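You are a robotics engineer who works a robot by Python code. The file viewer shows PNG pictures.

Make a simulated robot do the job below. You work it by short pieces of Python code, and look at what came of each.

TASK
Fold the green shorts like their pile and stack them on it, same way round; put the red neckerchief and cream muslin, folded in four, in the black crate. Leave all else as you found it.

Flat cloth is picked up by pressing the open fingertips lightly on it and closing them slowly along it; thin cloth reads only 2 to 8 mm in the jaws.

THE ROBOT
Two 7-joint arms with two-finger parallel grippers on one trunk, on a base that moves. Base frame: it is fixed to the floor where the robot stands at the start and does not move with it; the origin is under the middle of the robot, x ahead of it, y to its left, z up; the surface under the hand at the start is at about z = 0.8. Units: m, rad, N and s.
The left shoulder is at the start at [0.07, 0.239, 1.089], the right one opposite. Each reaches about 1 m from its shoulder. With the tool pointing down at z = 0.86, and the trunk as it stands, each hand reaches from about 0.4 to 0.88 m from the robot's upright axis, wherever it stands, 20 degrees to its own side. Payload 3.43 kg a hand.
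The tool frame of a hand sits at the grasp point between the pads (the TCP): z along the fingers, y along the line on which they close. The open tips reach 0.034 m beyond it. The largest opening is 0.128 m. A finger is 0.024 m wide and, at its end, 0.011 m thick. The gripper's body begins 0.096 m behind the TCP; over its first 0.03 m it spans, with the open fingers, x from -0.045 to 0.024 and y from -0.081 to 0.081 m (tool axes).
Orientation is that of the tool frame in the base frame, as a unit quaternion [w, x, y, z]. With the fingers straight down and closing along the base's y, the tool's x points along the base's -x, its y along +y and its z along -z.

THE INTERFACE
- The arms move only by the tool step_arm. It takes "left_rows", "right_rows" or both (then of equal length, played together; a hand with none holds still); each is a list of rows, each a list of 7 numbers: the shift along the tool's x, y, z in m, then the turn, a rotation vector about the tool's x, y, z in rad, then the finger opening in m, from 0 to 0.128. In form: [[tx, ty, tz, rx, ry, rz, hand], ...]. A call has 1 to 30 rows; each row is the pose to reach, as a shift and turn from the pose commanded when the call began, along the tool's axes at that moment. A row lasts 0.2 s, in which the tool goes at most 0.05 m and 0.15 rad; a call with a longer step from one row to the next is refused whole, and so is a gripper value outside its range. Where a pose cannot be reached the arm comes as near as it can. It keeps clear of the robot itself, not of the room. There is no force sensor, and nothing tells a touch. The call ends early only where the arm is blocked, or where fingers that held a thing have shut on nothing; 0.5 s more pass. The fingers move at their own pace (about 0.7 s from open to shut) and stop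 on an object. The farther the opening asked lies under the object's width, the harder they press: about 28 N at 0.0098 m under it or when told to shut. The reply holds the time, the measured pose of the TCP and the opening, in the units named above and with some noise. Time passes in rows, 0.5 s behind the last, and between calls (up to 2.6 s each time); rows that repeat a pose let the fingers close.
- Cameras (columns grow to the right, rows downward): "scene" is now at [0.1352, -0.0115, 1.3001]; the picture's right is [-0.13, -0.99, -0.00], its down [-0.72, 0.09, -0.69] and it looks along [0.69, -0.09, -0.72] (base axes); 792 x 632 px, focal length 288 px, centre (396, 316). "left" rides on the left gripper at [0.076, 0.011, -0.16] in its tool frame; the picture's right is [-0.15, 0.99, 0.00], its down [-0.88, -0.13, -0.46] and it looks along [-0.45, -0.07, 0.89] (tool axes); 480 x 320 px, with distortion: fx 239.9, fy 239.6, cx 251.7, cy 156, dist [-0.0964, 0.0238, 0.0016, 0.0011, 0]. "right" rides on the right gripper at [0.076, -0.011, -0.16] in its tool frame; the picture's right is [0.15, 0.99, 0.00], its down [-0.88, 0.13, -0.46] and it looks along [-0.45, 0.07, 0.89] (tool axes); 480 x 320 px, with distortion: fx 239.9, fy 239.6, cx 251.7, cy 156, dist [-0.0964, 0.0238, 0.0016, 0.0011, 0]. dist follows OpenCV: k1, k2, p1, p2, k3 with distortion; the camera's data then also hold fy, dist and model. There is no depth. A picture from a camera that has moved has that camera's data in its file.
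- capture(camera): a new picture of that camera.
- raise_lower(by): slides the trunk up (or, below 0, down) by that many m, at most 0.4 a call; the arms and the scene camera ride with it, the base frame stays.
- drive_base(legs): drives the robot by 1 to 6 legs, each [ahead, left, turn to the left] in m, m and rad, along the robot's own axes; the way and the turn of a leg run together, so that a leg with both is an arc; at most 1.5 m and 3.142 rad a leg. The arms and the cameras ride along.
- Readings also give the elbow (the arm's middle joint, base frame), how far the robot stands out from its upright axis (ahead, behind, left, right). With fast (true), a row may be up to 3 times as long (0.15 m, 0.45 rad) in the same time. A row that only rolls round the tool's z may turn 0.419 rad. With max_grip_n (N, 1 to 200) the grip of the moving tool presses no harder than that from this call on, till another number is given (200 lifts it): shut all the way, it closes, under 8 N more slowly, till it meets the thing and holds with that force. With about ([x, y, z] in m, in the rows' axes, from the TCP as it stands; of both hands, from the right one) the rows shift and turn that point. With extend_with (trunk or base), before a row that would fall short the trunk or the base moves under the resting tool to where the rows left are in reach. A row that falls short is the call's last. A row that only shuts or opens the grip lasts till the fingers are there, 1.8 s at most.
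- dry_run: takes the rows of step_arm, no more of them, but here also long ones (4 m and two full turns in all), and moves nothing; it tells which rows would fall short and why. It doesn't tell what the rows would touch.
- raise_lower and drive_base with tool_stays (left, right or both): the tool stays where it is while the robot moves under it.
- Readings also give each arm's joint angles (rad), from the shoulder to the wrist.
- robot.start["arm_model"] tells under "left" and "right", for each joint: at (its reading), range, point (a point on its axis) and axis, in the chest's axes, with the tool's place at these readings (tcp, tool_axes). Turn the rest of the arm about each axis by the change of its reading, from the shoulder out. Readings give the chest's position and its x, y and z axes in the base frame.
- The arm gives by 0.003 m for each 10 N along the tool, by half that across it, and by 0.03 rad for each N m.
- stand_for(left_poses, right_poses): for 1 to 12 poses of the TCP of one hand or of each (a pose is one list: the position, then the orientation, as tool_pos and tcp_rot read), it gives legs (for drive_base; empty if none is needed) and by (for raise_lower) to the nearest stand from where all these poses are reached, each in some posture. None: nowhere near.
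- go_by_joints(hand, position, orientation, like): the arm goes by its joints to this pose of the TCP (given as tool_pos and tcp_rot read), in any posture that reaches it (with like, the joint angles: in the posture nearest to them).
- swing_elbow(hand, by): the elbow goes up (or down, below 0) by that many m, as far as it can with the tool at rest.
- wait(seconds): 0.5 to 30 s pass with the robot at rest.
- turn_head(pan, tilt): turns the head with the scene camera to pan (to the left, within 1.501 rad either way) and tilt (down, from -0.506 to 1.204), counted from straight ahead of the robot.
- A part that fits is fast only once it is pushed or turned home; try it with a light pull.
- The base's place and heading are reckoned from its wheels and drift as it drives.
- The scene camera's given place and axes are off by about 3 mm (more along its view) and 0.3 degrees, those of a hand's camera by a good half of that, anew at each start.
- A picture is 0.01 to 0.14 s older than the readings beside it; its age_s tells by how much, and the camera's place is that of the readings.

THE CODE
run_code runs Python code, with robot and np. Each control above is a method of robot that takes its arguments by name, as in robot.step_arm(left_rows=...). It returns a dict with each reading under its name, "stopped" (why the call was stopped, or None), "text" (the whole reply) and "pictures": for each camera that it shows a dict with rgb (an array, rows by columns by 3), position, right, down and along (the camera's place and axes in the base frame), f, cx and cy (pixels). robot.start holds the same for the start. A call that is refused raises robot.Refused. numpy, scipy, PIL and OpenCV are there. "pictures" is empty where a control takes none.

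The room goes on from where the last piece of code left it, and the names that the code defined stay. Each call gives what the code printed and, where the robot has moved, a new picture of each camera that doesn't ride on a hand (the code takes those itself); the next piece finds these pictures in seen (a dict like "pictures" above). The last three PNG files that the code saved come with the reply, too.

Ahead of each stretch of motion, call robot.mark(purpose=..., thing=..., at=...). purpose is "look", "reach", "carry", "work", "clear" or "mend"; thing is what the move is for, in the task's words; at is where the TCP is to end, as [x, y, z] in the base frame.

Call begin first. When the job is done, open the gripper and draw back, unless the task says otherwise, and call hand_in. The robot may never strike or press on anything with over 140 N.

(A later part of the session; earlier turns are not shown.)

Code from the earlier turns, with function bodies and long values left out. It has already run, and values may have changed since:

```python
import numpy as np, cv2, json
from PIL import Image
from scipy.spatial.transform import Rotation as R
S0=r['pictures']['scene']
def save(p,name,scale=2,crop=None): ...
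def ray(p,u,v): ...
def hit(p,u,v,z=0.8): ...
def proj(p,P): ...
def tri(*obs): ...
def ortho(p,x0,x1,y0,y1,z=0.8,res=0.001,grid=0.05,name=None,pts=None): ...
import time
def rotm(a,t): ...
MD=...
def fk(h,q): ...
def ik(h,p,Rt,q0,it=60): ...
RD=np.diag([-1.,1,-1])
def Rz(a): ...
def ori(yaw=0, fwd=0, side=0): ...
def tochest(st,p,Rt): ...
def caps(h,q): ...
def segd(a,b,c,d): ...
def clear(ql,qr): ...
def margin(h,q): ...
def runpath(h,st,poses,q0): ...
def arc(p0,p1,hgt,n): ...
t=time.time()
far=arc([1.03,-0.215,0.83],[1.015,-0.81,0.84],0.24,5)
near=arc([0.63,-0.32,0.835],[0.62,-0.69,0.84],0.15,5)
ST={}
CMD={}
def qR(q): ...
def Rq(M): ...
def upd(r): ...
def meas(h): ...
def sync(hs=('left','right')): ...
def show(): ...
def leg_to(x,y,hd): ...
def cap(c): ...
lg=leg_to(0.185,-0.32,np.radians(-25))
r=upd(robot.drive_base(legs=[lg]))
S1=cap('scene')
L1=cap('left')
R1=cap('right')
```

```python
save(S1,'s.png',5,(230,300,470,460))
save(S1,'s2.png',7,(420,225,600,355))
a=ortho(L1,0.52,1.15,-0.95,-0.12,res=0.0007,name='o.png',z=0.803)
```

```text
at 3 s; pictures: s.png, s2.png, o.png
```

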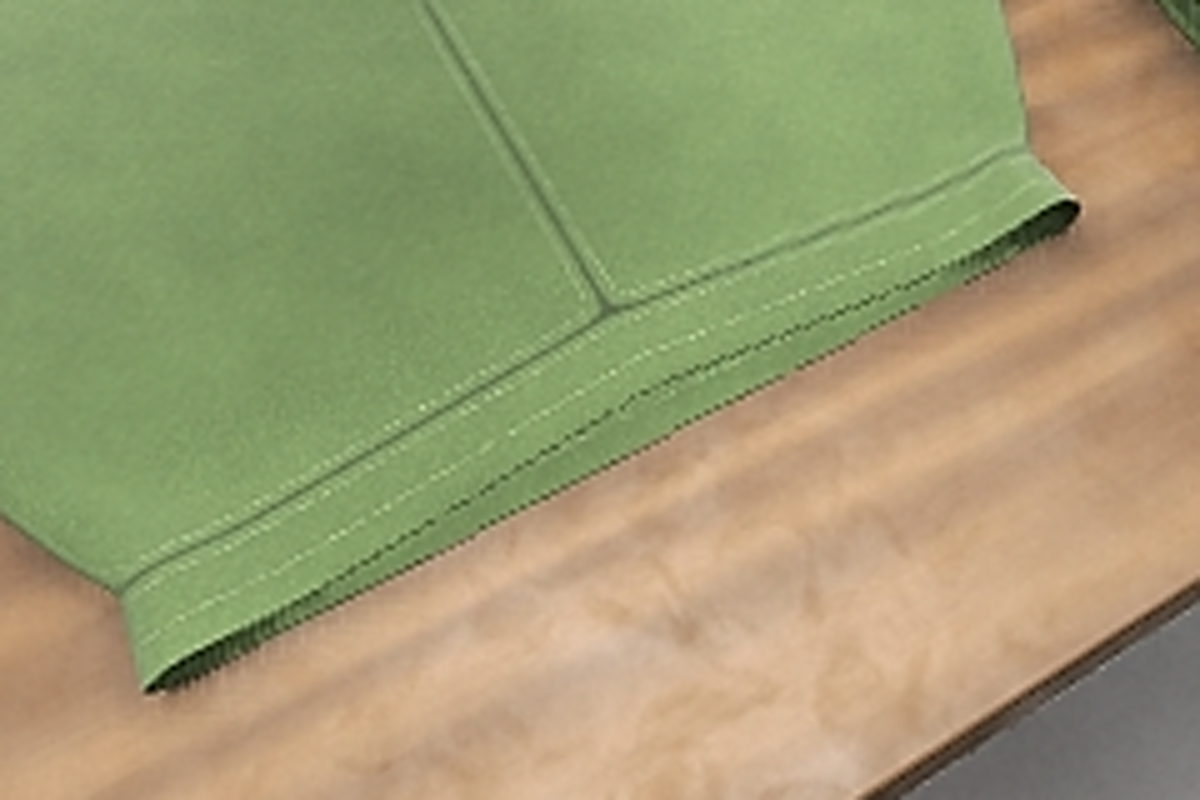

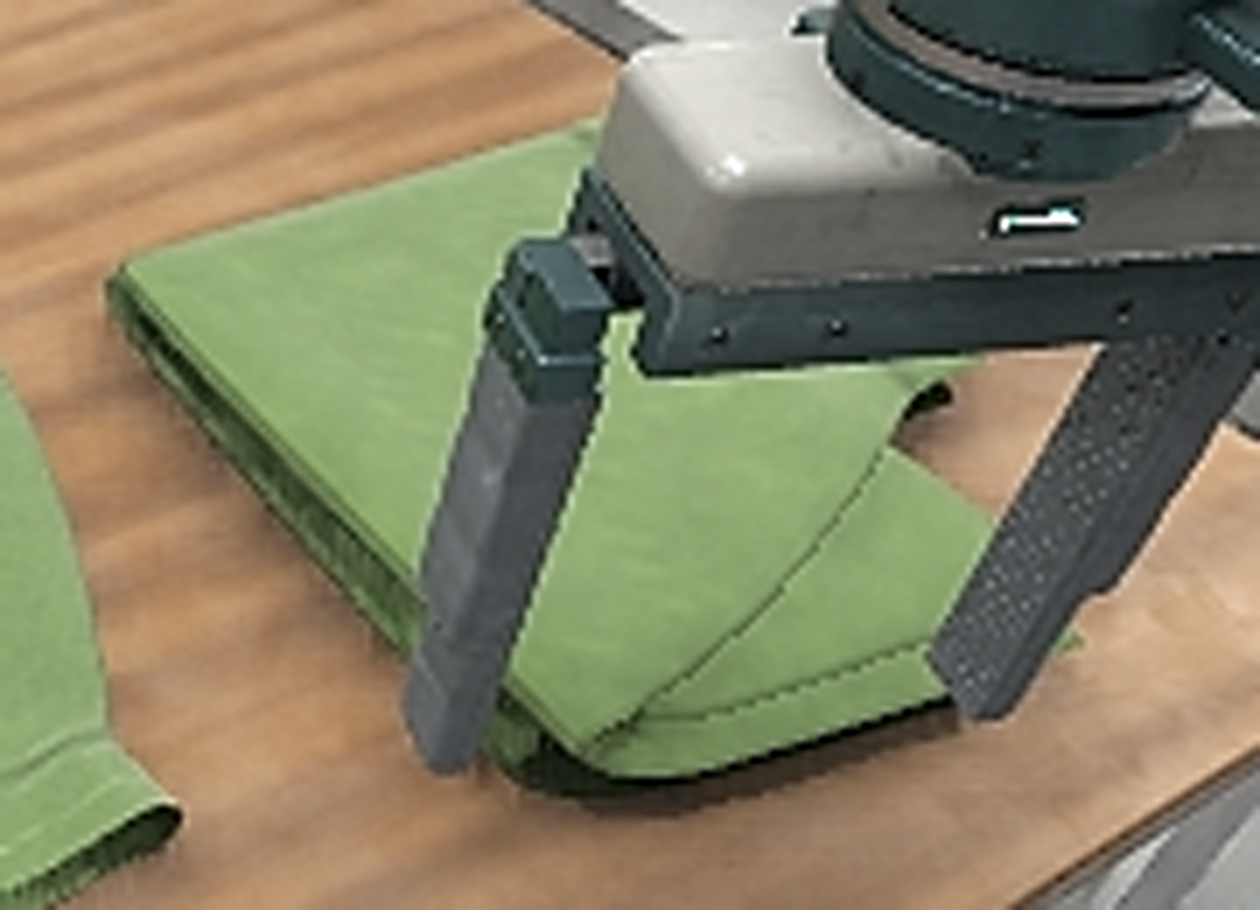

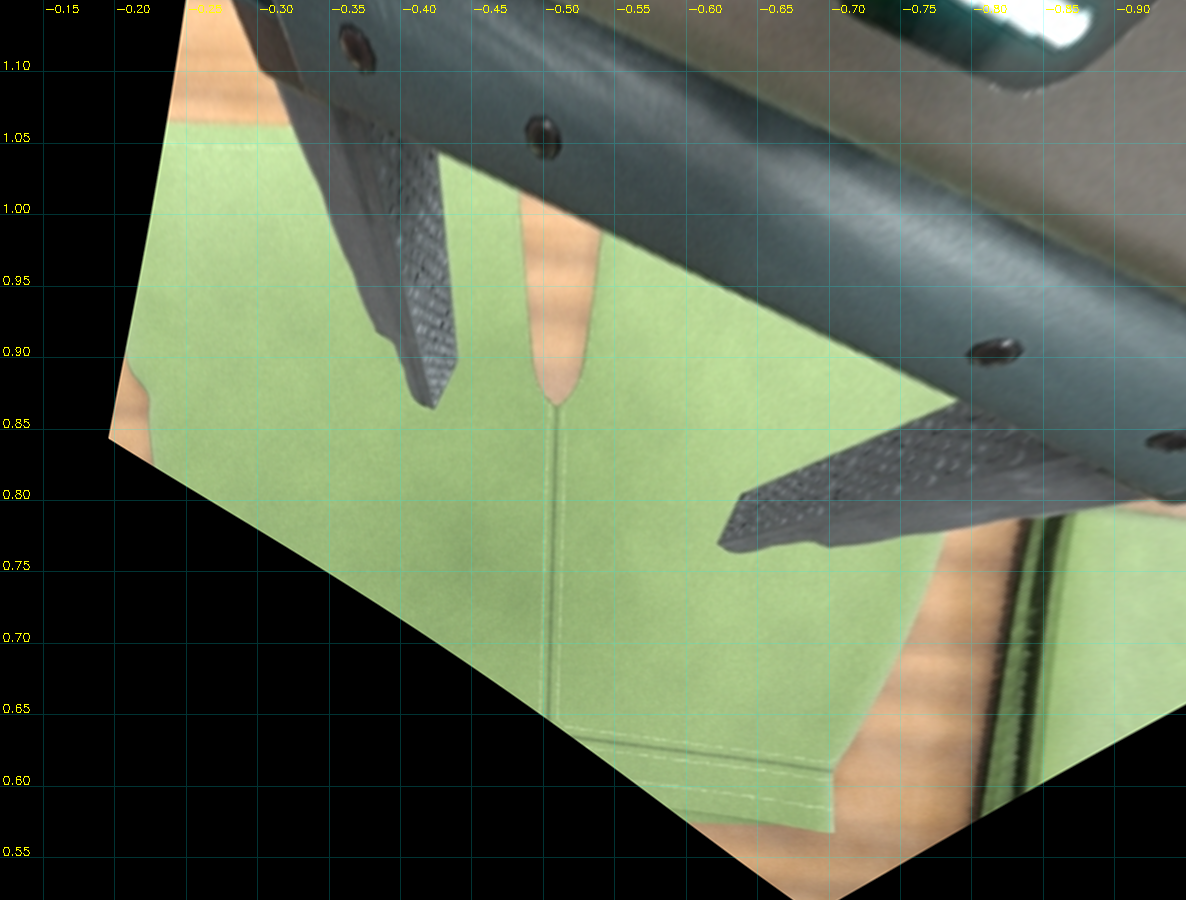

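```python
from scipy.interpolate import CubicSpline, PchipInterpolator
from scipy.spatial.transform import Slerp
print('crotch',tri((S1,314,297),(L1,277,142)),'band',tri((S1,351.8,362.4),(R1,443,160.5)))
print('pile near-left top',tri((S1,503.5,332),(R1,231,152),(S0,711,306.5)))
def plan(ways,vmax=0.04,wmax=0.11,ease=0.25,n=None):
    # ways: {hand:[(p,R,w),...]} same count each; starts from the commanded pose; one smooth curve, common timing
    W={h:[tuple(CMD[h])]+[(np.array(p,float),M,w) for p,M,w in v] for h,v in ways.items()}
    m=len(next(iter(W.values())))
    d=[max(max(np.linalg.norm(W[h][i+1][0]-W[h][i][0])/vmax,R.from_matrix(W[h][i+1][1]@W[h][i][1].T).magnitude()/wmax,0.3) for h in W) for i in range(m-1)]
    k=np.r_[0,np.cumsum(d)]; tot=k[-1]; k=k/tot
    N=n or max(2,int(np.ceil(tot/(1-ease))))
    while True:
        tt=np.linspace(0,1,401); v=np.minimum(1,np.minimum(tt,1-tt)/max(ease,1e-6)*0.85+0.15); s=np.r_[0,np.cumsum((v[1:]+v[:-1])/2)]; s/=s[-1]
        ss=np.clip(np.interp(np.arange(1,N+1)/N,tt,s),0,1); out={}; ok=True
        for h in W:
            P=PchipInterpolator(k,np.array([a[0] for a in W[h]]))(ss)
            M0=W[h][0][1]; rv=PchipInterpolator(k,np.array([R.from_matrix(a[1]@M0.T).as_rotvec() for a in W[h]]))(ss)
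            Ms=[R.from_rotvec(a).as_matrix()@M0 for a in rv]; ws=np.interp(ss,k,[a[2] for a in W[h]])
            out[h]=list(zip(P,Ms,ws)); q=[W[h][0]]+out[h]
            for a,b in zip(q[:-1],q[1:]):
                if np.linalg.norm(a[0]-b[0])>0.048 or R.from_matrix(a[1]@b[1].T).magnitude()>0.145: ok=False
        if ok: return out
        N+=1
def rel(h,rows):
    p0,M0,_=CMD[h]
    return [[float(x) for x in np.r_[M0.T@(np.array(p)-p0),R.from_matrix(M0.T@M).as_rotvec(),np.clip(w,0,0.128)]] for p,M,w in rows]
def dry(rows):
    n=len(next(iter(rows.values()))); idx=np.unique(np.linspace(0,n-1,min(n,30)).round().astype(int))
    return robot.dry_run(**{h+'_rows':rel(h,[v[i] for i in idx]) for h,v in rows.items()})
def play(rows,**kw):
    n=len(next(iter(rows.values())))
    for i in range(0,n,30):
        r=upd(robot.step_arm(**{h+'_rows':rel(h,v[i:i+30]) for h,v in rows.items()},**kw))
        for h,v in rows.items():
            a=v[i:i+30][-1]; CMD[h]=[np.array(a[0],float),a[1],a[2]]
        if r['stopped']:
            print('STOPPED',r['text']); sync(); break
    return r
rows=plan({'left':[([0.97,-0.27,0.94],ori(-6,8),0.06),([1.033,-0.212,0.885],ori(0,10),0.05)],
           'right':[([0.57,-0.42,0.935],ori(-6),0.06),([0.612,-0.312,0.885],ori(0),0.05)]})
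print(len(rows['left'])); print(dry(rows)['text'])
```

```text
crotch (array([ 0.86754172, -0.50662091,  0.80696827]), [0.001, 0.001]) band (array([ 0.64514099, -0.50004729,  0.79667668]), [0.0002, 0.0002])
pile near-left top (array([ 0.51916645, -0.80404514,  0.82760948]), [0.0022, 0.002, 0.0003])
17
every row is in reach
at 3 s; pictures: scene
```

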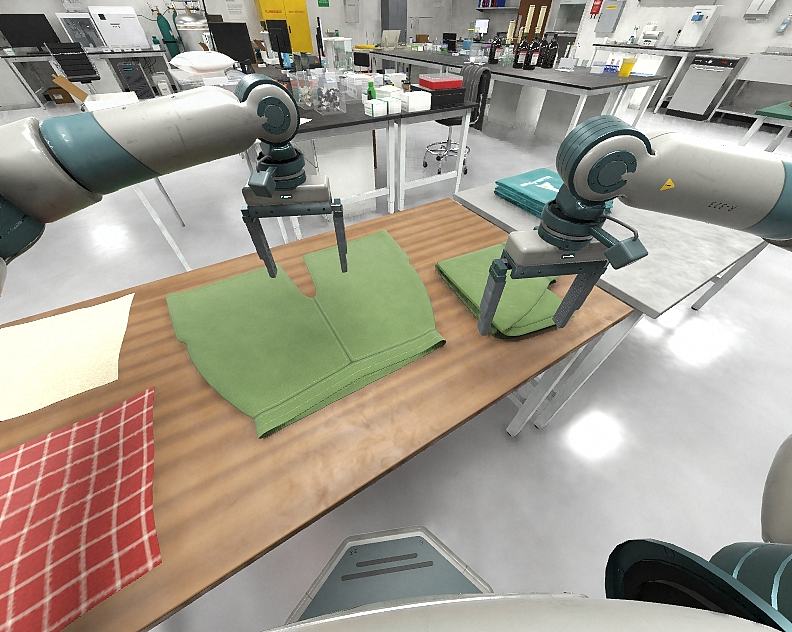

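```python
robot.mark(purpose='reach',thing='green shorts',at=[1.033,-0.212,0.834])
play(rows); show()
S2=cap('scene');L2=cap('left');R2=cap('right')
def tips(h,w=None):
    p,M=meas(h); w=ST[h+'_gripper_width'] if w is None else w
    return [p+M@np.array([sx*0.012,sy*w/2,0.034]) for sy in(1,-1) for sx in(1,-1)]
a=ortho(L2,0.93,1.13,-0.33,-0.11,res=0.0004,z=0.803,grid=0.02,pts=tips('left'))
b=ortho(R2,0.52,0.72,-0.43,-0.21,res=0.0004,z=0.803,grid=0.02,pts=tips('right'))
Image.fromarray(np.hstack([a[:500,:550],b[:500,:550]])).save('o.png')
save(np.hstack([L2['rgb'],R2['rgb']])[::-1,::-1].copy(),'h.png',1.6)
save(S2,'s.png',6,(420,225,640,355))
```

```text
left [ 1.0327 -0.2102  0.8865] cmd [ 1.033 -0.212  0.885] z [ 0.18  0.   -0.98] y [-0.  1. -0.] w 0.0491 q [1.635, 0.913, -1.585, 1.356, 1.461, -1.501, 0.892] elb [0.749, 0.03, 1.107]
right [ 0.6111 -0.3103  0.8854] cmd [ 0.612 -0.312  0.885] z [ 0. -0. -1.] y [ 0.  1. -0.] w 0.0507 q [1.672, -0.182, -1.56, 1.815, -1.482, 1.541, -1.587] elb [0.566, -0.646, 1.131]
t 7.8 base [0.1833, -0.321, -0.442] chest [0.1911, -0.3199, 1.0889] stopped None
at 8 s; pictures: scene, o.png, h.png, s.png
```

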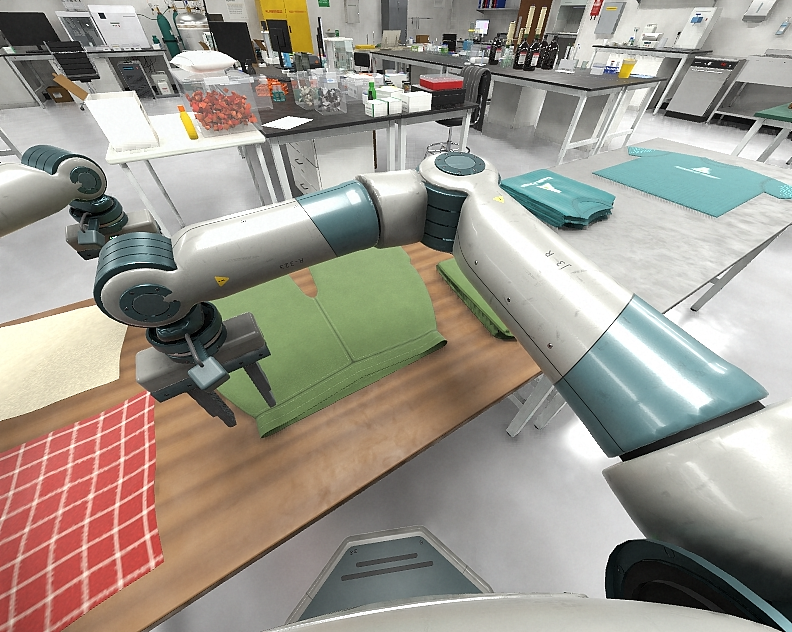

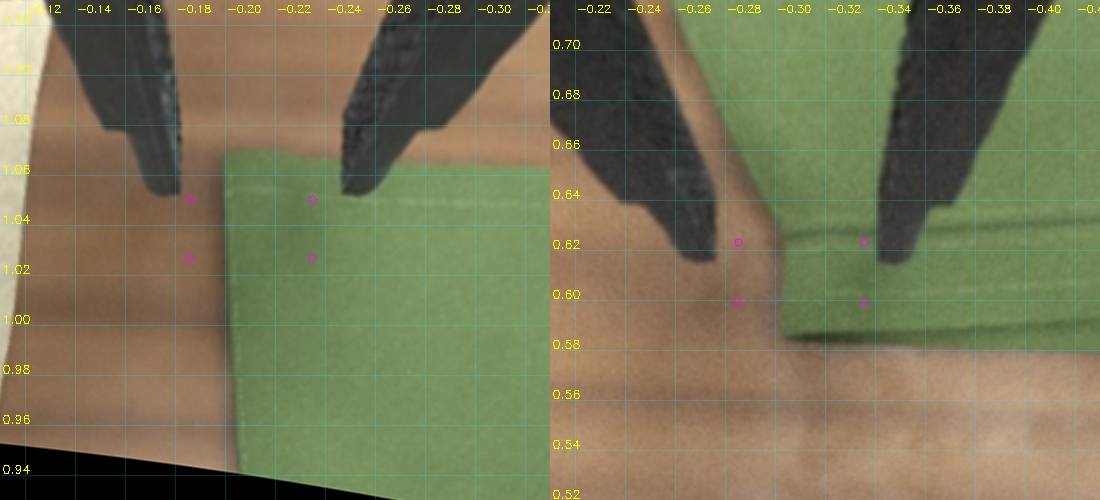

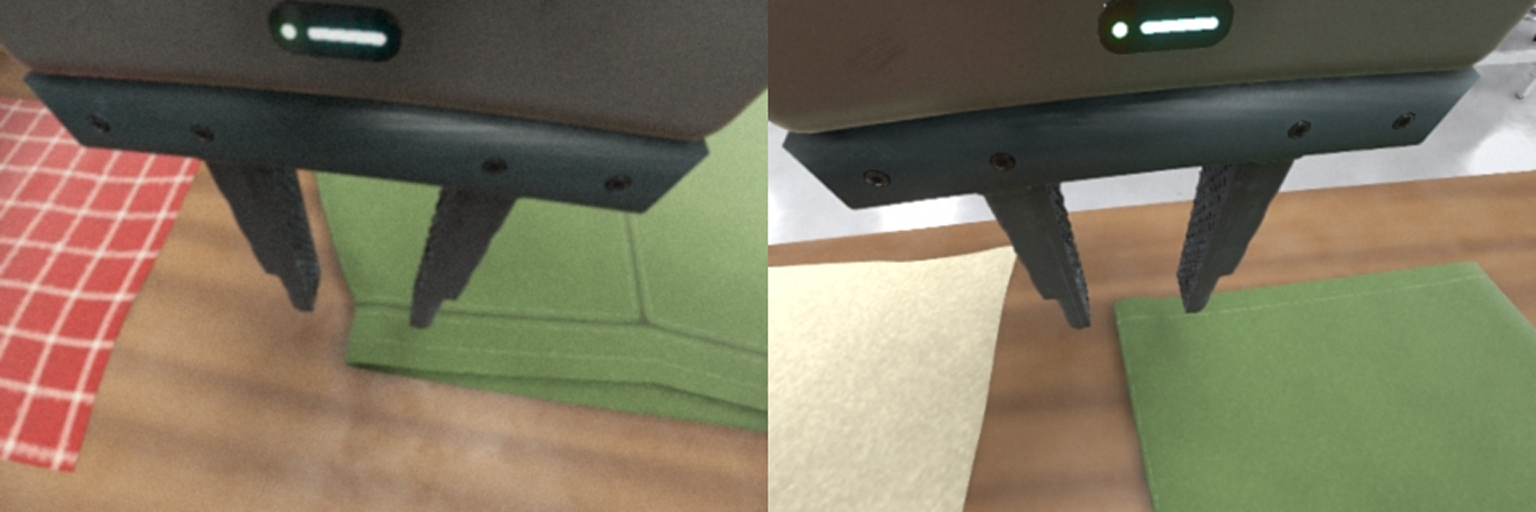

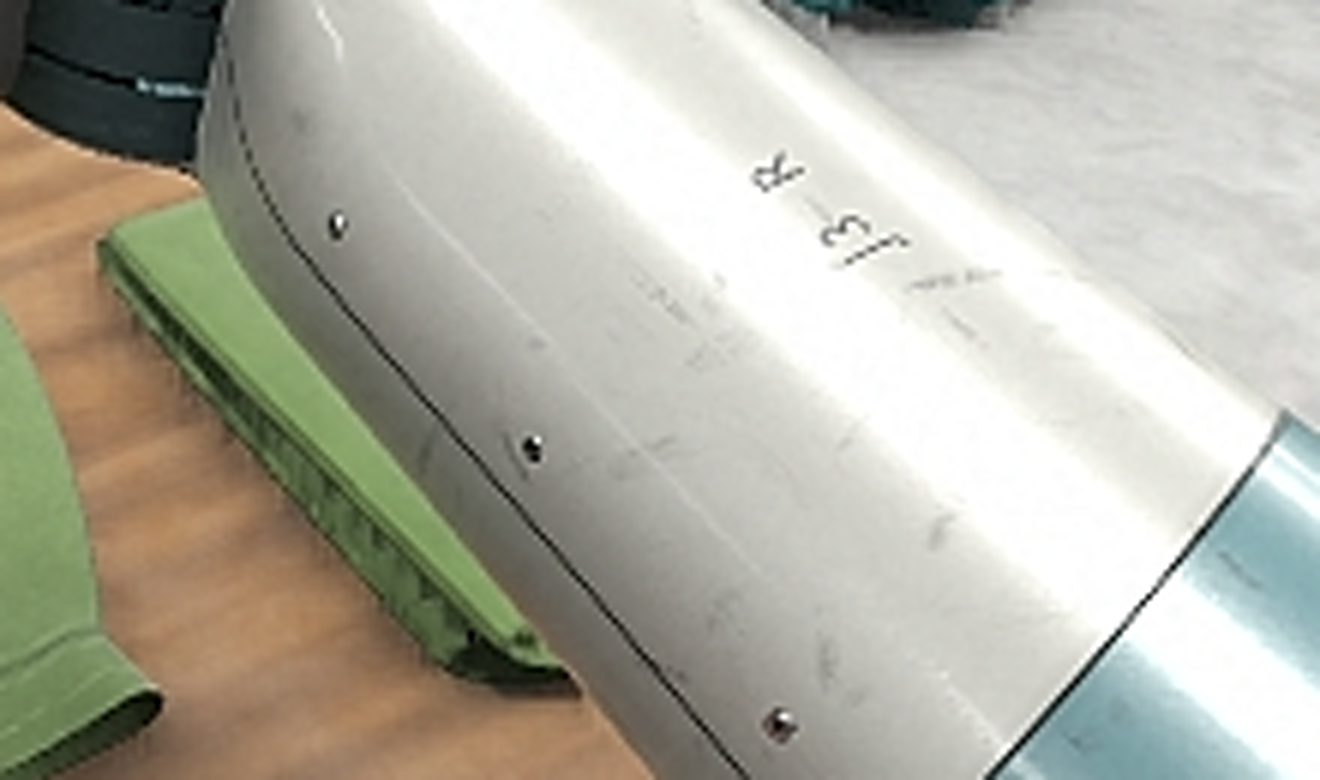

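```python
sync()
rows=plan({'left':[([1.033,-0.214,0.8365],ori(0,10),0.05)],'right':[([0.611,-0.316,0.835],ori(0),0.05)]},vmax=0.012)
play(rows); show()
def hands(name='h.png',s=1.6):
    global Lc,Rc
    Lc=cap('left');Rc=cap('right')
    save(np.hstack([Lc['rgb'][::-1,::-1],Rc['rgb'][::-1,::-1]]).copy(),name,s)
def zoom(name='z.png'):
    save(np.hstack([Lc['rgb'][40:220,150:370][::-1,::-1],Rc['rgb'][40:220,140:360][::-1,::-1]]).copy(),name,3.5)
hands(); zoom()
```

```text
left [ 1.0322 -0.2141  0.8377] cmd [ 1.033  -0.214   0.8365] z [ 0.18 -0.   -0.98] y [-0.  1. -0.] w 0.0491 q [1.555, 0.908, -1.587, 1.356, 1.426, -1.428, 0.909] elb [0.75, 0.028, 1.084]
right [ 0.6108 -0.3158  0.8369] cmd [ 0.611 -0.316  0.835] z [ 0. -0. -1.] y [-0.01  1.   -0.  ] w 0.0503 q [1.604, -0.173, -1.637, 1.827, -1.564, 1.496, -1.593] elb [0.567, -0.65, 1.101]
t 9.4 base [0.1834, -0.321, -0.442] chest [0.1906, -0.3198, 1.0891] stopped None
at 9 s; pictures: scene, h.png, z.png
```

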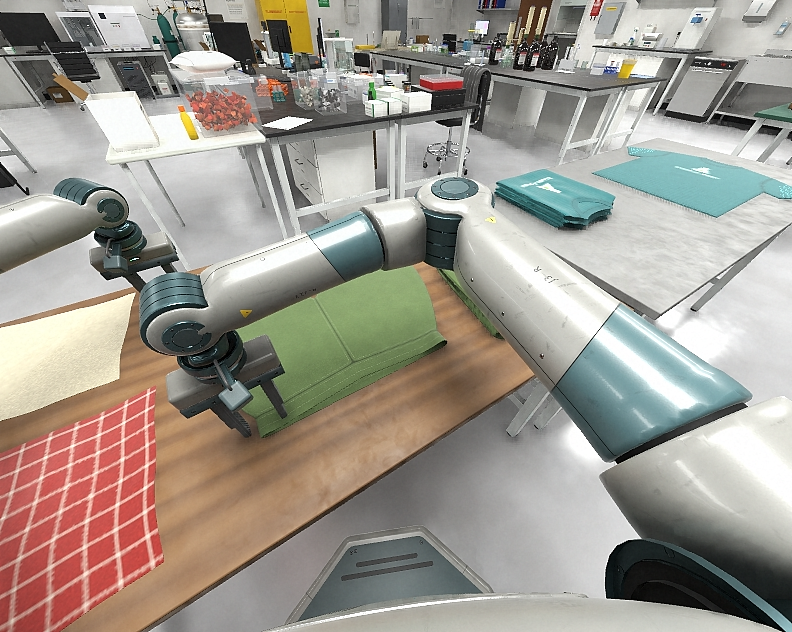

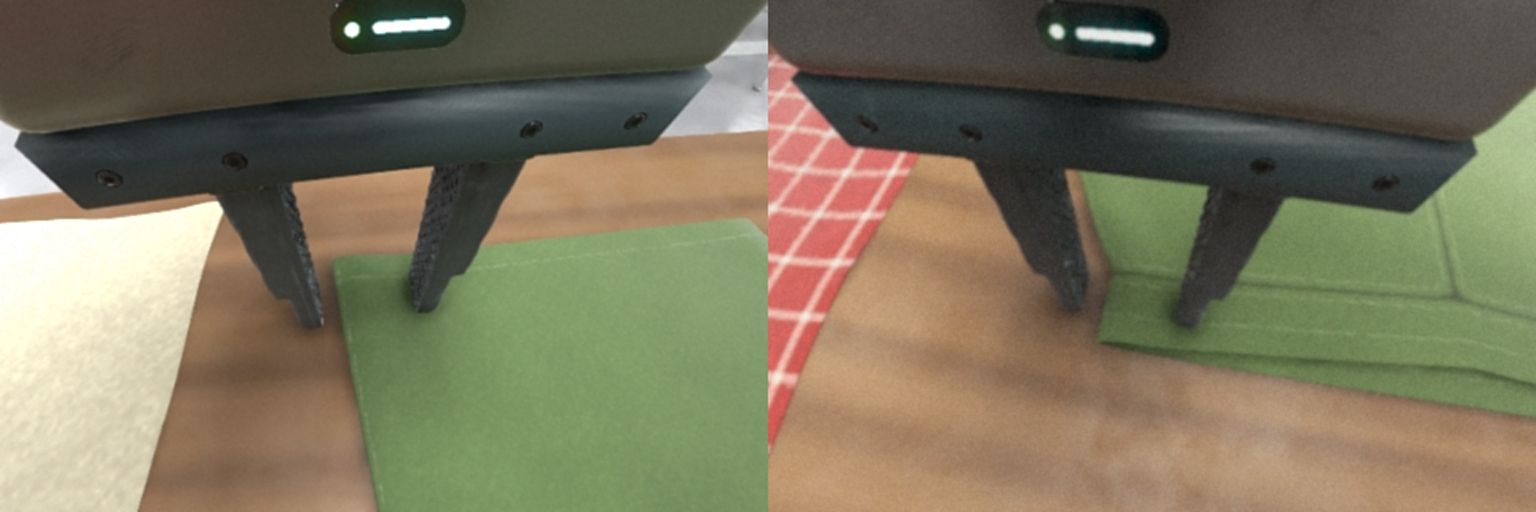

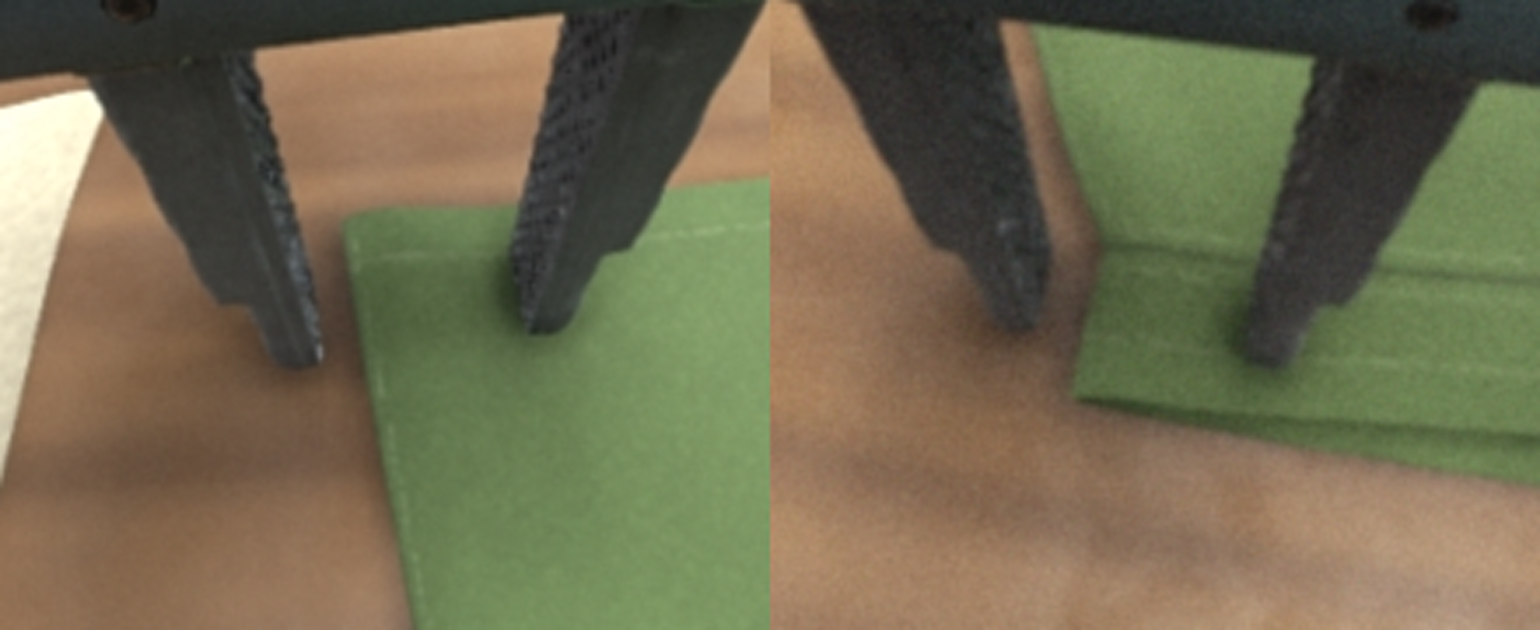

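```python
def closing(hs,n=7,shift=None,dz=-0.0005,w1=0.0):
    out={}
    for h in hs:
        p,M,w=CMD[h]; s=np.zeros(3) if not shift or h not in shift else np.array(shift[h])
        out[h]=[(p+s*(i+1)/n+np.array([0,0,dz*min(1,(i+1)/2)]),M,w+(w1-w)*(i+1)/n) for i in range(n)]
        out[h].append(out[h][-1])
    return out
play(closing(['left','right'])); show(); hands(); zoom()
```

```text
left [ 1.032  -0.2142  0.8377] cmd [ 1.033 -0.214  0.836] z [ 0.17 -0.01 -0.98] y [ 0.    1.   -0.01] w 0.0026 q [1.576, 0.909, -1.621, 1.356, 1.447, -1.41, 0.906] elb [0.75, 0.028, 1.088]
right [ 0.6114 -0.3163  0.8378] cmd [ 0.611  -0.316   0.8345] z [-0.    0.01 -1.  ] y [-0.    1.    0.01] w 0.0083 q [1.604, -0.168, -1.632, 1.826, -1.557, 1.494, -1.6] elb [0.567, -0.652, 1.1]
t 22.7 base [0.1833, -0.321, -0.442] chest [0.1903, -0.32, 1.0879] stopped None
at 23 s; pictures: scene, h.png, z.png
```

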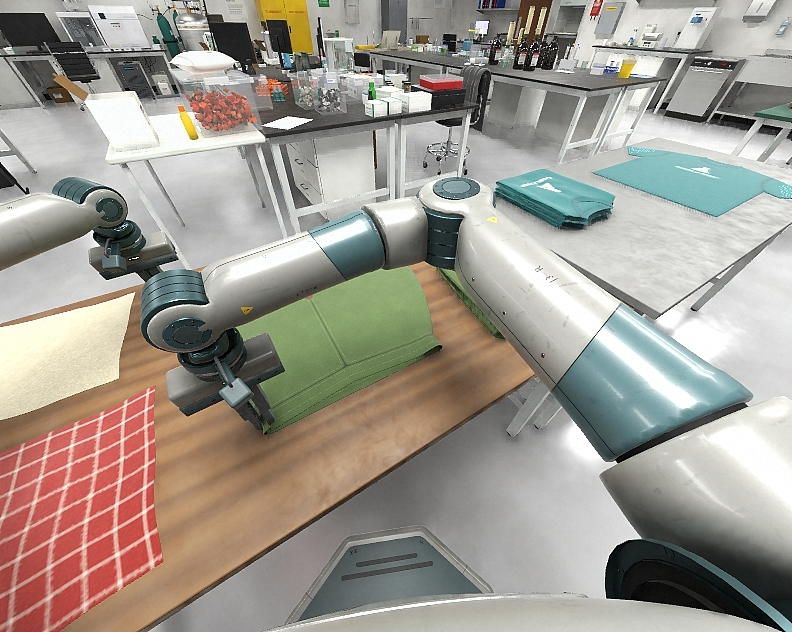

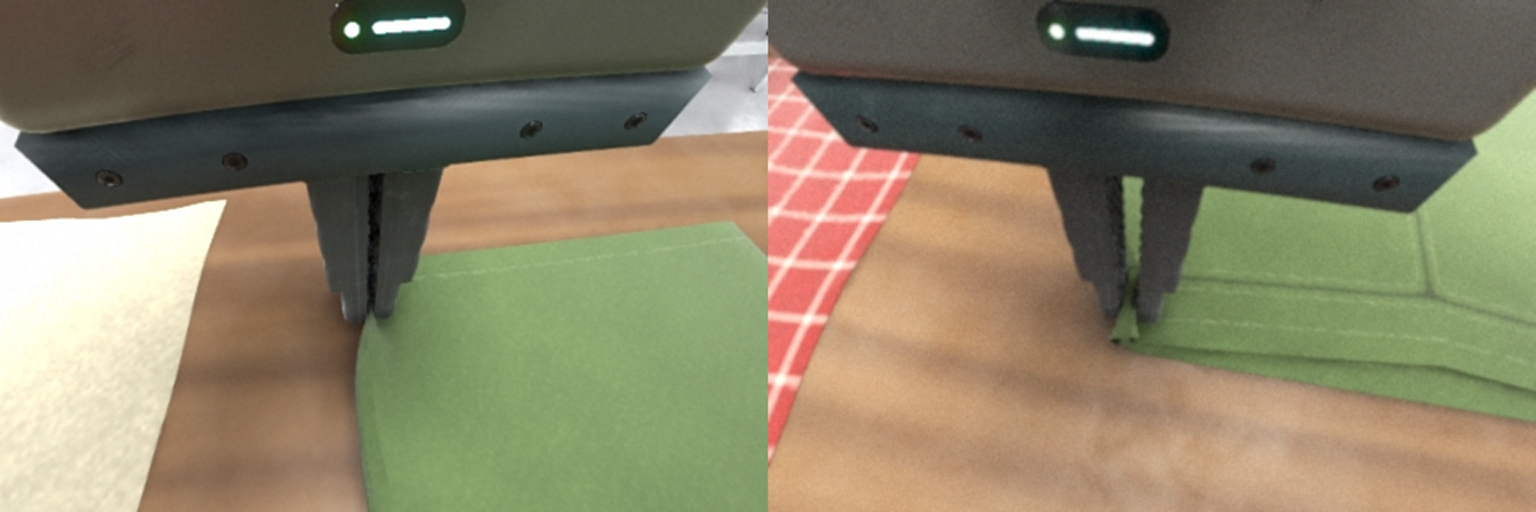

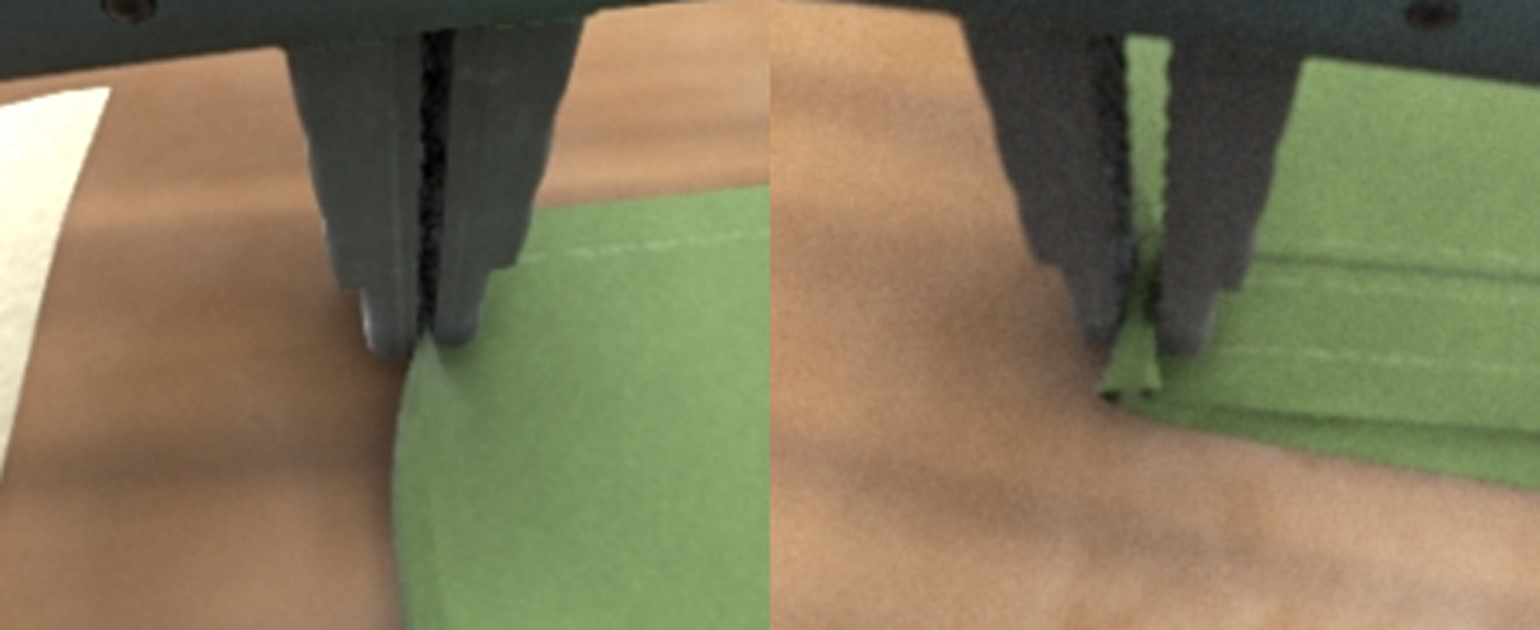

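```python
S3=cap('scene')
print(hit(S3,345.5,365.5,0.803),hit(S3,310,297,0.803),hit(S3,441,347,0.803))
def tcp_from_tip(t,M): return np.array(t,float)-M[:,2]*0.034
def T(t,M,w): return (tcp_from_tip(t,M),M,w)
sync()
Lw=[T([1.037,-0.235,0.875],ori(0,10,0),0),T([1.034,-0.335,0.995],ori(0,13,4),0),T([1.028,-0.485,1.065],ori(0,18,10),0)]
Rw=[T([0.613,-0.328,0.85],ori(0,0,0),0),T([0.613,-0.388,0.92],ori(0,0,4),0),T([0.612,-0.478,0.958],ori(0,0,10),0)]
for a,b in zip(Lw,Rw): print(np.linalg.norm(a[0]+a[1][:,2]*.034-b[0]-b[1][:,2]*.034))
print(np.linalg.norm(CMD['left'][0]+CMD['left'][1][:,2]*.034-CMD['right'][0]-CMD['right'][1][:,2]*.034))
rows=plan({'left':Lw,'right':Rw},vmax=0.03)
d=dry(rows); print(d['text'])
if d['text'].startswith('every row'):
    robot.mark(purpose='work',thing='green shorts',at=list(map(float,Lw[-1][0])))
    play(rows); show(); hands()
```

```text
[ 0.64098459 -0.48157543  0.803     ] [ 0.87742185 -0.49713631  0.803     ] [ 0.57226184 -0.67606155  0.803     ]
0.43479880404619325
0.4309002204687299
0.4295974860261639
0.43858381785623596
every row is in reach
left [ 1.0177 -0.4908  1.0936] cmd [ 1.0175 -0.4906  1.0968] z [ 0.31  0.17 -0.94] y [-0.    0.98  0.18] w 0.0026 q [1.899, 0.159, -1.607, 0.679, 1.396, -1.784, 0.871] elb [0.734, -0.277, 1.226]
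right [ 0.6111 -0.4827  0.9894] cmd [ 0.612  -0.4839  0.9915] z [-0.01  0.17 -0.99] y [-0.    0.99  0.17] w 0.0061 q [1.705, 0.283, -1.339, 1.972, -1.295, 1.606, -1.857] elb [0.482, -0.826, 1.153]
t 27.6 base [0.1833, -0.321, -0.442] chest [0.1909, -0.3222, 1.0885] stopped None
at 28 s; pictures: scene, h.png
```

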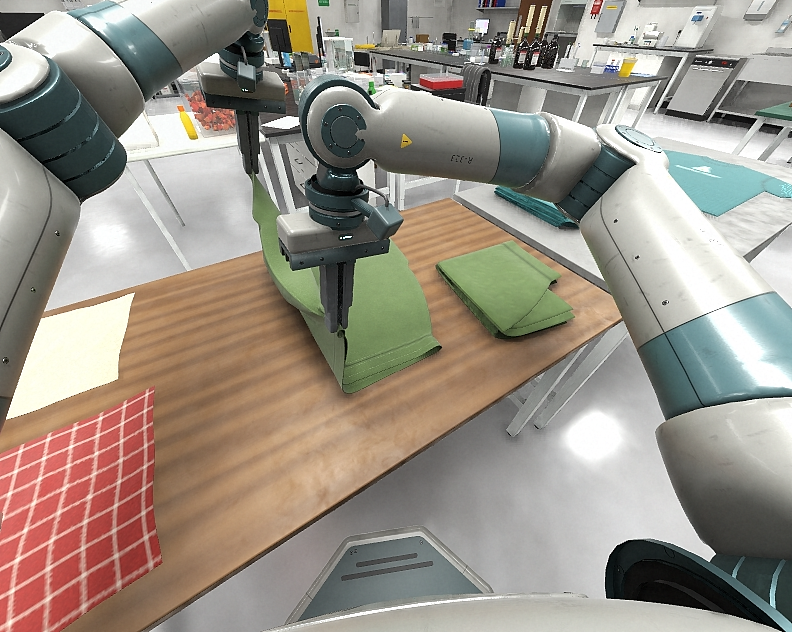

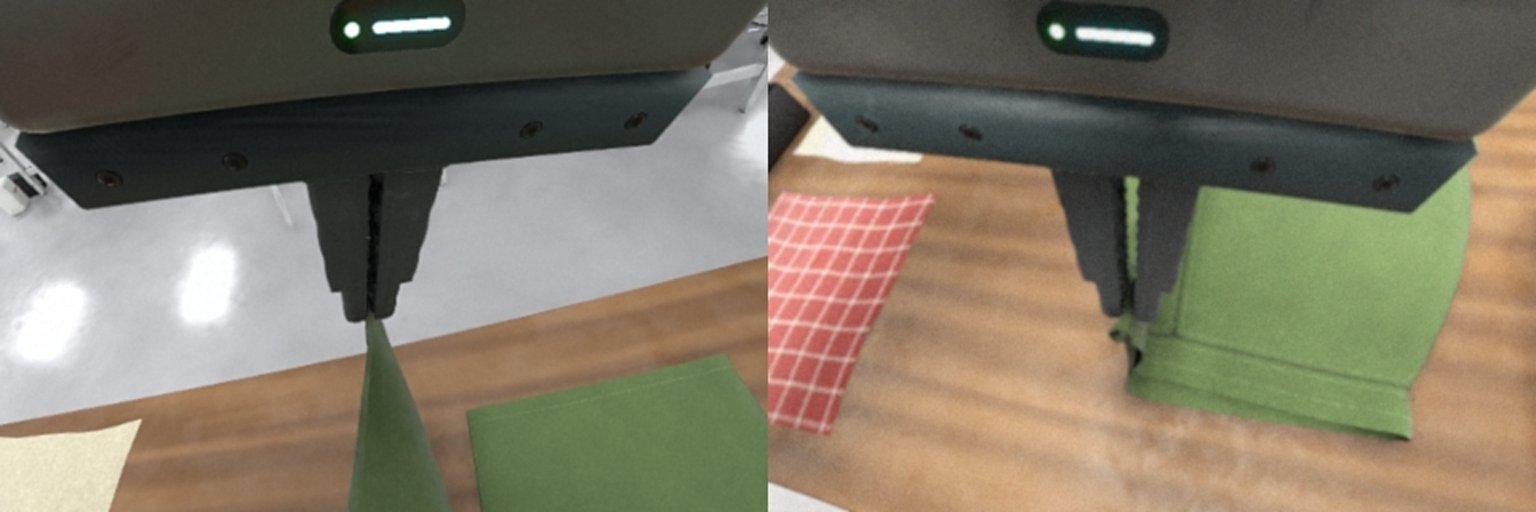

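```python
S4=cap('scene')
save(S4,'s.png',7,(420,225,600,355))
save(S4,'s2.png',4,(230,160,460,410))
ortho(S4,0.42,1.12,-1.2,-0.4,res=0.0007,z=0.803,name='o.png')
for nm,a,b in[('far-left top',(S4,420+125/7,225+266/7),None),('far-right',(S4,513.5,240.5),(S0,610+825/7,220+157/7)),('band near',(S4,561,273),(S0,610+1235/7,220+440/7)),('near-left',(S4,503.5,332),(S0,711,306.5))]:
    print(nm,hit(*a,0.83).round(3),tri(a,b) if b else '')
```

```text
far-left top [ 0.788 -0.837  0.83 ] 
far-right [ 0.754 -1.1    0.83 ] (array([ 0.76833597, -1.11785096,  0.81776413]), [0.0027, 0.0027])
band near [ 0.578 -1.082  0.83 ] (array([ 0.59015565, -1.11448859,  0.80787413]), [0.0003, 0.0003])
near-left [ 0.517 -0.8    0.83 ] (array([ 0.51650586, -0.79879307,  0.83105882]), [0.0001, 0.0001])
at 28 s; pictures: s.png, s2.png, o.png
```

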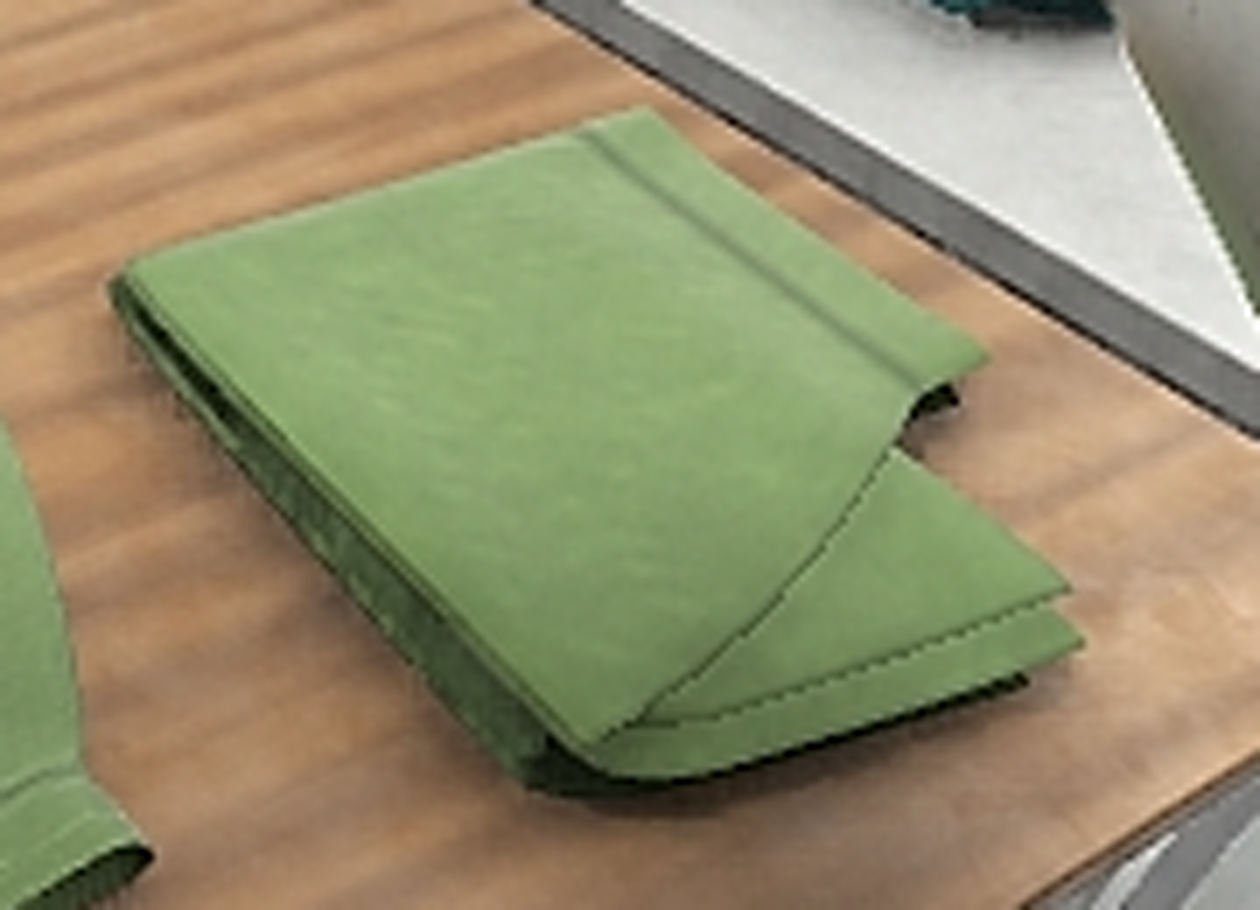

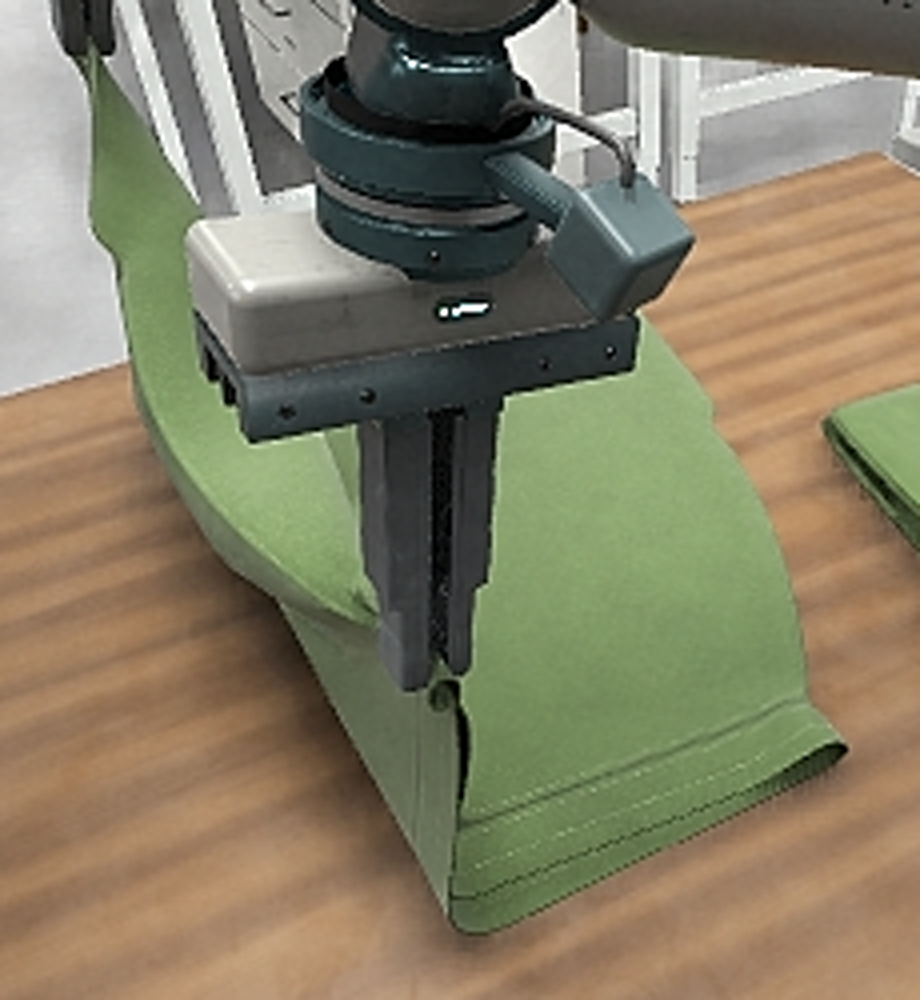

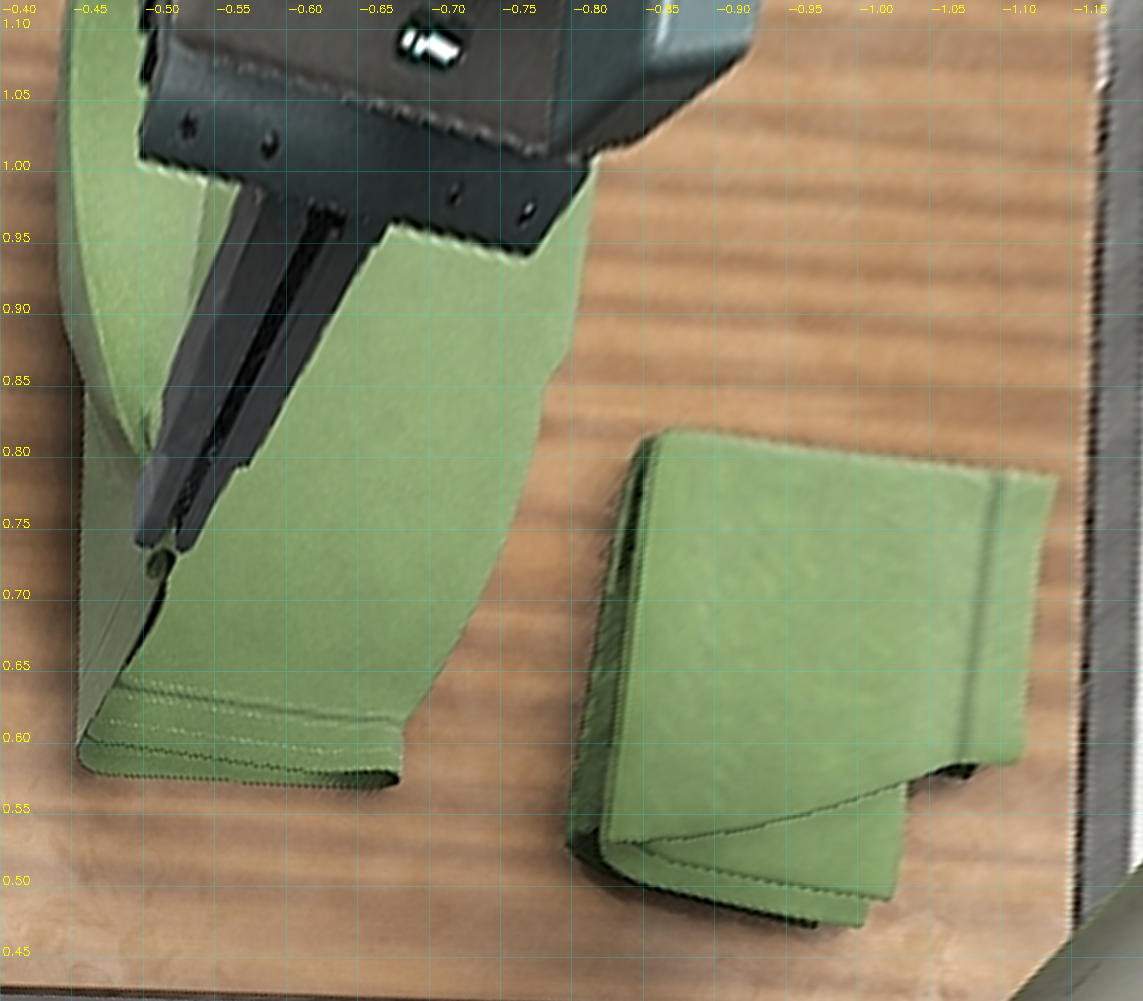

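```python
ql0=np.array(ST['left_joint angles']); qr0=np.array(ST['right_joint angles'])
Lw=[T([1.022,-0.63,0.98],ori(0,20,18),0),T([1.018,-0.745,0.86],ori(0,20,26),0),T([1.016,-0.778,0.815],ori(0,20,30),0)]
Rw=[T([0.606,-0.56,0.915],ori(0,3,18),0),T([0.602,-0.62,0.845],ori(0,5,26),0),T([0.60,-0.638,0.815],ori(0,5,30),0)]
for st in[(0.2,-0.55,-28),(0.2,-0.58,-28),(0.2,-0.56,-33),(0.21,-0.6,-25),(0.22,-0.56,-28),(0.2,-0.52,-35)]:
    st=(st[0],st[1],np.radians(st[2]),1.089); s0=np.array([0.1833,-0.321,-0.442,1.089]); a,b=ql0,qr0; cl=[]
    for f in np.linspace(0.1,1,10):
        s=s0+(np.array(st)-s0)*f
        a,_,_=ik('left',*tochest(s,*CMD['left'][:2]),a); b,_,_=ik('right',*tochest(s,*CMD['right'][:2]),b); cl.append(clear(a,b))
    ql,el=runpath('left',st,[w[:2] for w in Lw],a); qr,er=runpath('right',st,[w[:2] for w in Rw],b)
    print(np.round(st,2),round(min(cl),3),el.round(3),er.round(3),np.round([clear(a,b) for a,b in zip(ql,qr)],3),ql[-1].round(2),b.round(2))
```

```text
[ 0.2  -0.55 -0.49  1.09] 0.054 [0. 0. 0.] [0. 0. 0.] [0.086 0.08  0.036] [ 1.56 -0.13 -1.99  0.38  1.38 -1.63  0.9 ] [ 1.89 -0.24 -1.47  1.73 -1.24  1.37 -1.65]
[ 0.2  -0.58 -0.49  1.09] 0.039 [0. 0. 0.] [0. 0. 0.] [0.073 0.082 0.066] [ 1.62  0.02 -2.    0.68  1.4  -1.65  1.04] [ 1.9  -0.31 -1.46  1.67 -1.24  1.36 -1.64]
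[ 0.2  -0.56 -0.58  1.09] 0.038 [0. 0. 0.] [0. 0. 0.] [0.076 0.091 0.08 ] [ 1.63  0.12 -2.01  0.76  1.41 -1.66  1.1 ] [ 1.91 -0.35 -1.46  1.65 -1.23  1.37 -1.71]
[ 0.21 -0.6  -0.44  1.09] 0.035 [0. 0. 0.] [0. 0. 0.] [0.069 0.082 0.072] [ 1.63  0.01 -2.    0.76  1.4  -1.65  1.08] [ 1.91 -0.31 -1.47  1.69 -1.25  1.35 -1.57]
[ 0.22 -0.56 -0.49  1.09] 0.048 [0. 0. 0.] [0. 0. 0.] [0.085 0.095 0.078] [ 1.62 -0.02 -2.01  0.69  1.42 -1.66  1.08] [ 1.9  -0.26 -1.46  1.77 -1.24  1.35 -1.59]
[ 0.2  -0.52 -0.61  1.09] 0.055 [0. 0. 0.] [0. 0. 0.] [0.091 0.095 0.066] [ 1.6   0.03 -2.01  0.54  1.42 -1.66  1.01] [ 1.89 -0.29 -1.46  1.7  -1.23  1.38 -1.75]
at 28 s; pictures: none, as the robot has not moved
```

```python
lg=leg_to(0.205,-0.57,np.radians(-29)); print(lg)
robot.mark(purpose='work',thing='green shorts',at=list(map(float,Lw[-1][0])))
r=upd(robot.drive_base(legs=[lg],tool_stays='both')); print(r['text']); sync()
S5=cap('scene'); hands()
ortho(S5,0.38,1.15,-1.2,-0.3,res=0.0008,z=0.803,name='o.png')
```

```text
[0.13300154514817192, -0.21166932746527417, -0.0641454830783556]
time: 33.9
left_tool_pos: [1.0151, -0.4927, 1.0927]
left_tcp_rot: [0.155, 0.017, 0.984, 0.086]
left_gripper_width: 0.0026
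left_joint angles: [1.99, 0.883, -1.611, 1.47, 1.433, -1.874, 0.983]
left_elbow: [0.771, -0.258, 1.209]
right_tool_pos: [0.609, -0.4838, 0.9887]
right_tcp_rot: [0.003, 0.002, 0.996, 0.084]
right_gripper_width: 0.0061
right_joint angles: [1.792, -0.319, -1.365, 1.714, -1.351, 1.501, -1.581]
right_elbow: [0.565, -0.858, 1.183]
trunk travel left (down, up): [-0.569, 0.371]
robot x, y, heading: [0.2051, -0.5654, -0.513]
stands out: [0.7, 0.3, 0.63, 0.31]
chest position: [0.2096, -0.5697, 1.0886]
chest axes: [[0.8722, -0.4892, -0.0042], [0.4892, 0.8722, -0.0027], [0.0049, 0.0003, 1.0]]
head pan, tilt: [-0.129, 0.803]
at 34 s; pictures: scene, h.png, o.png
```

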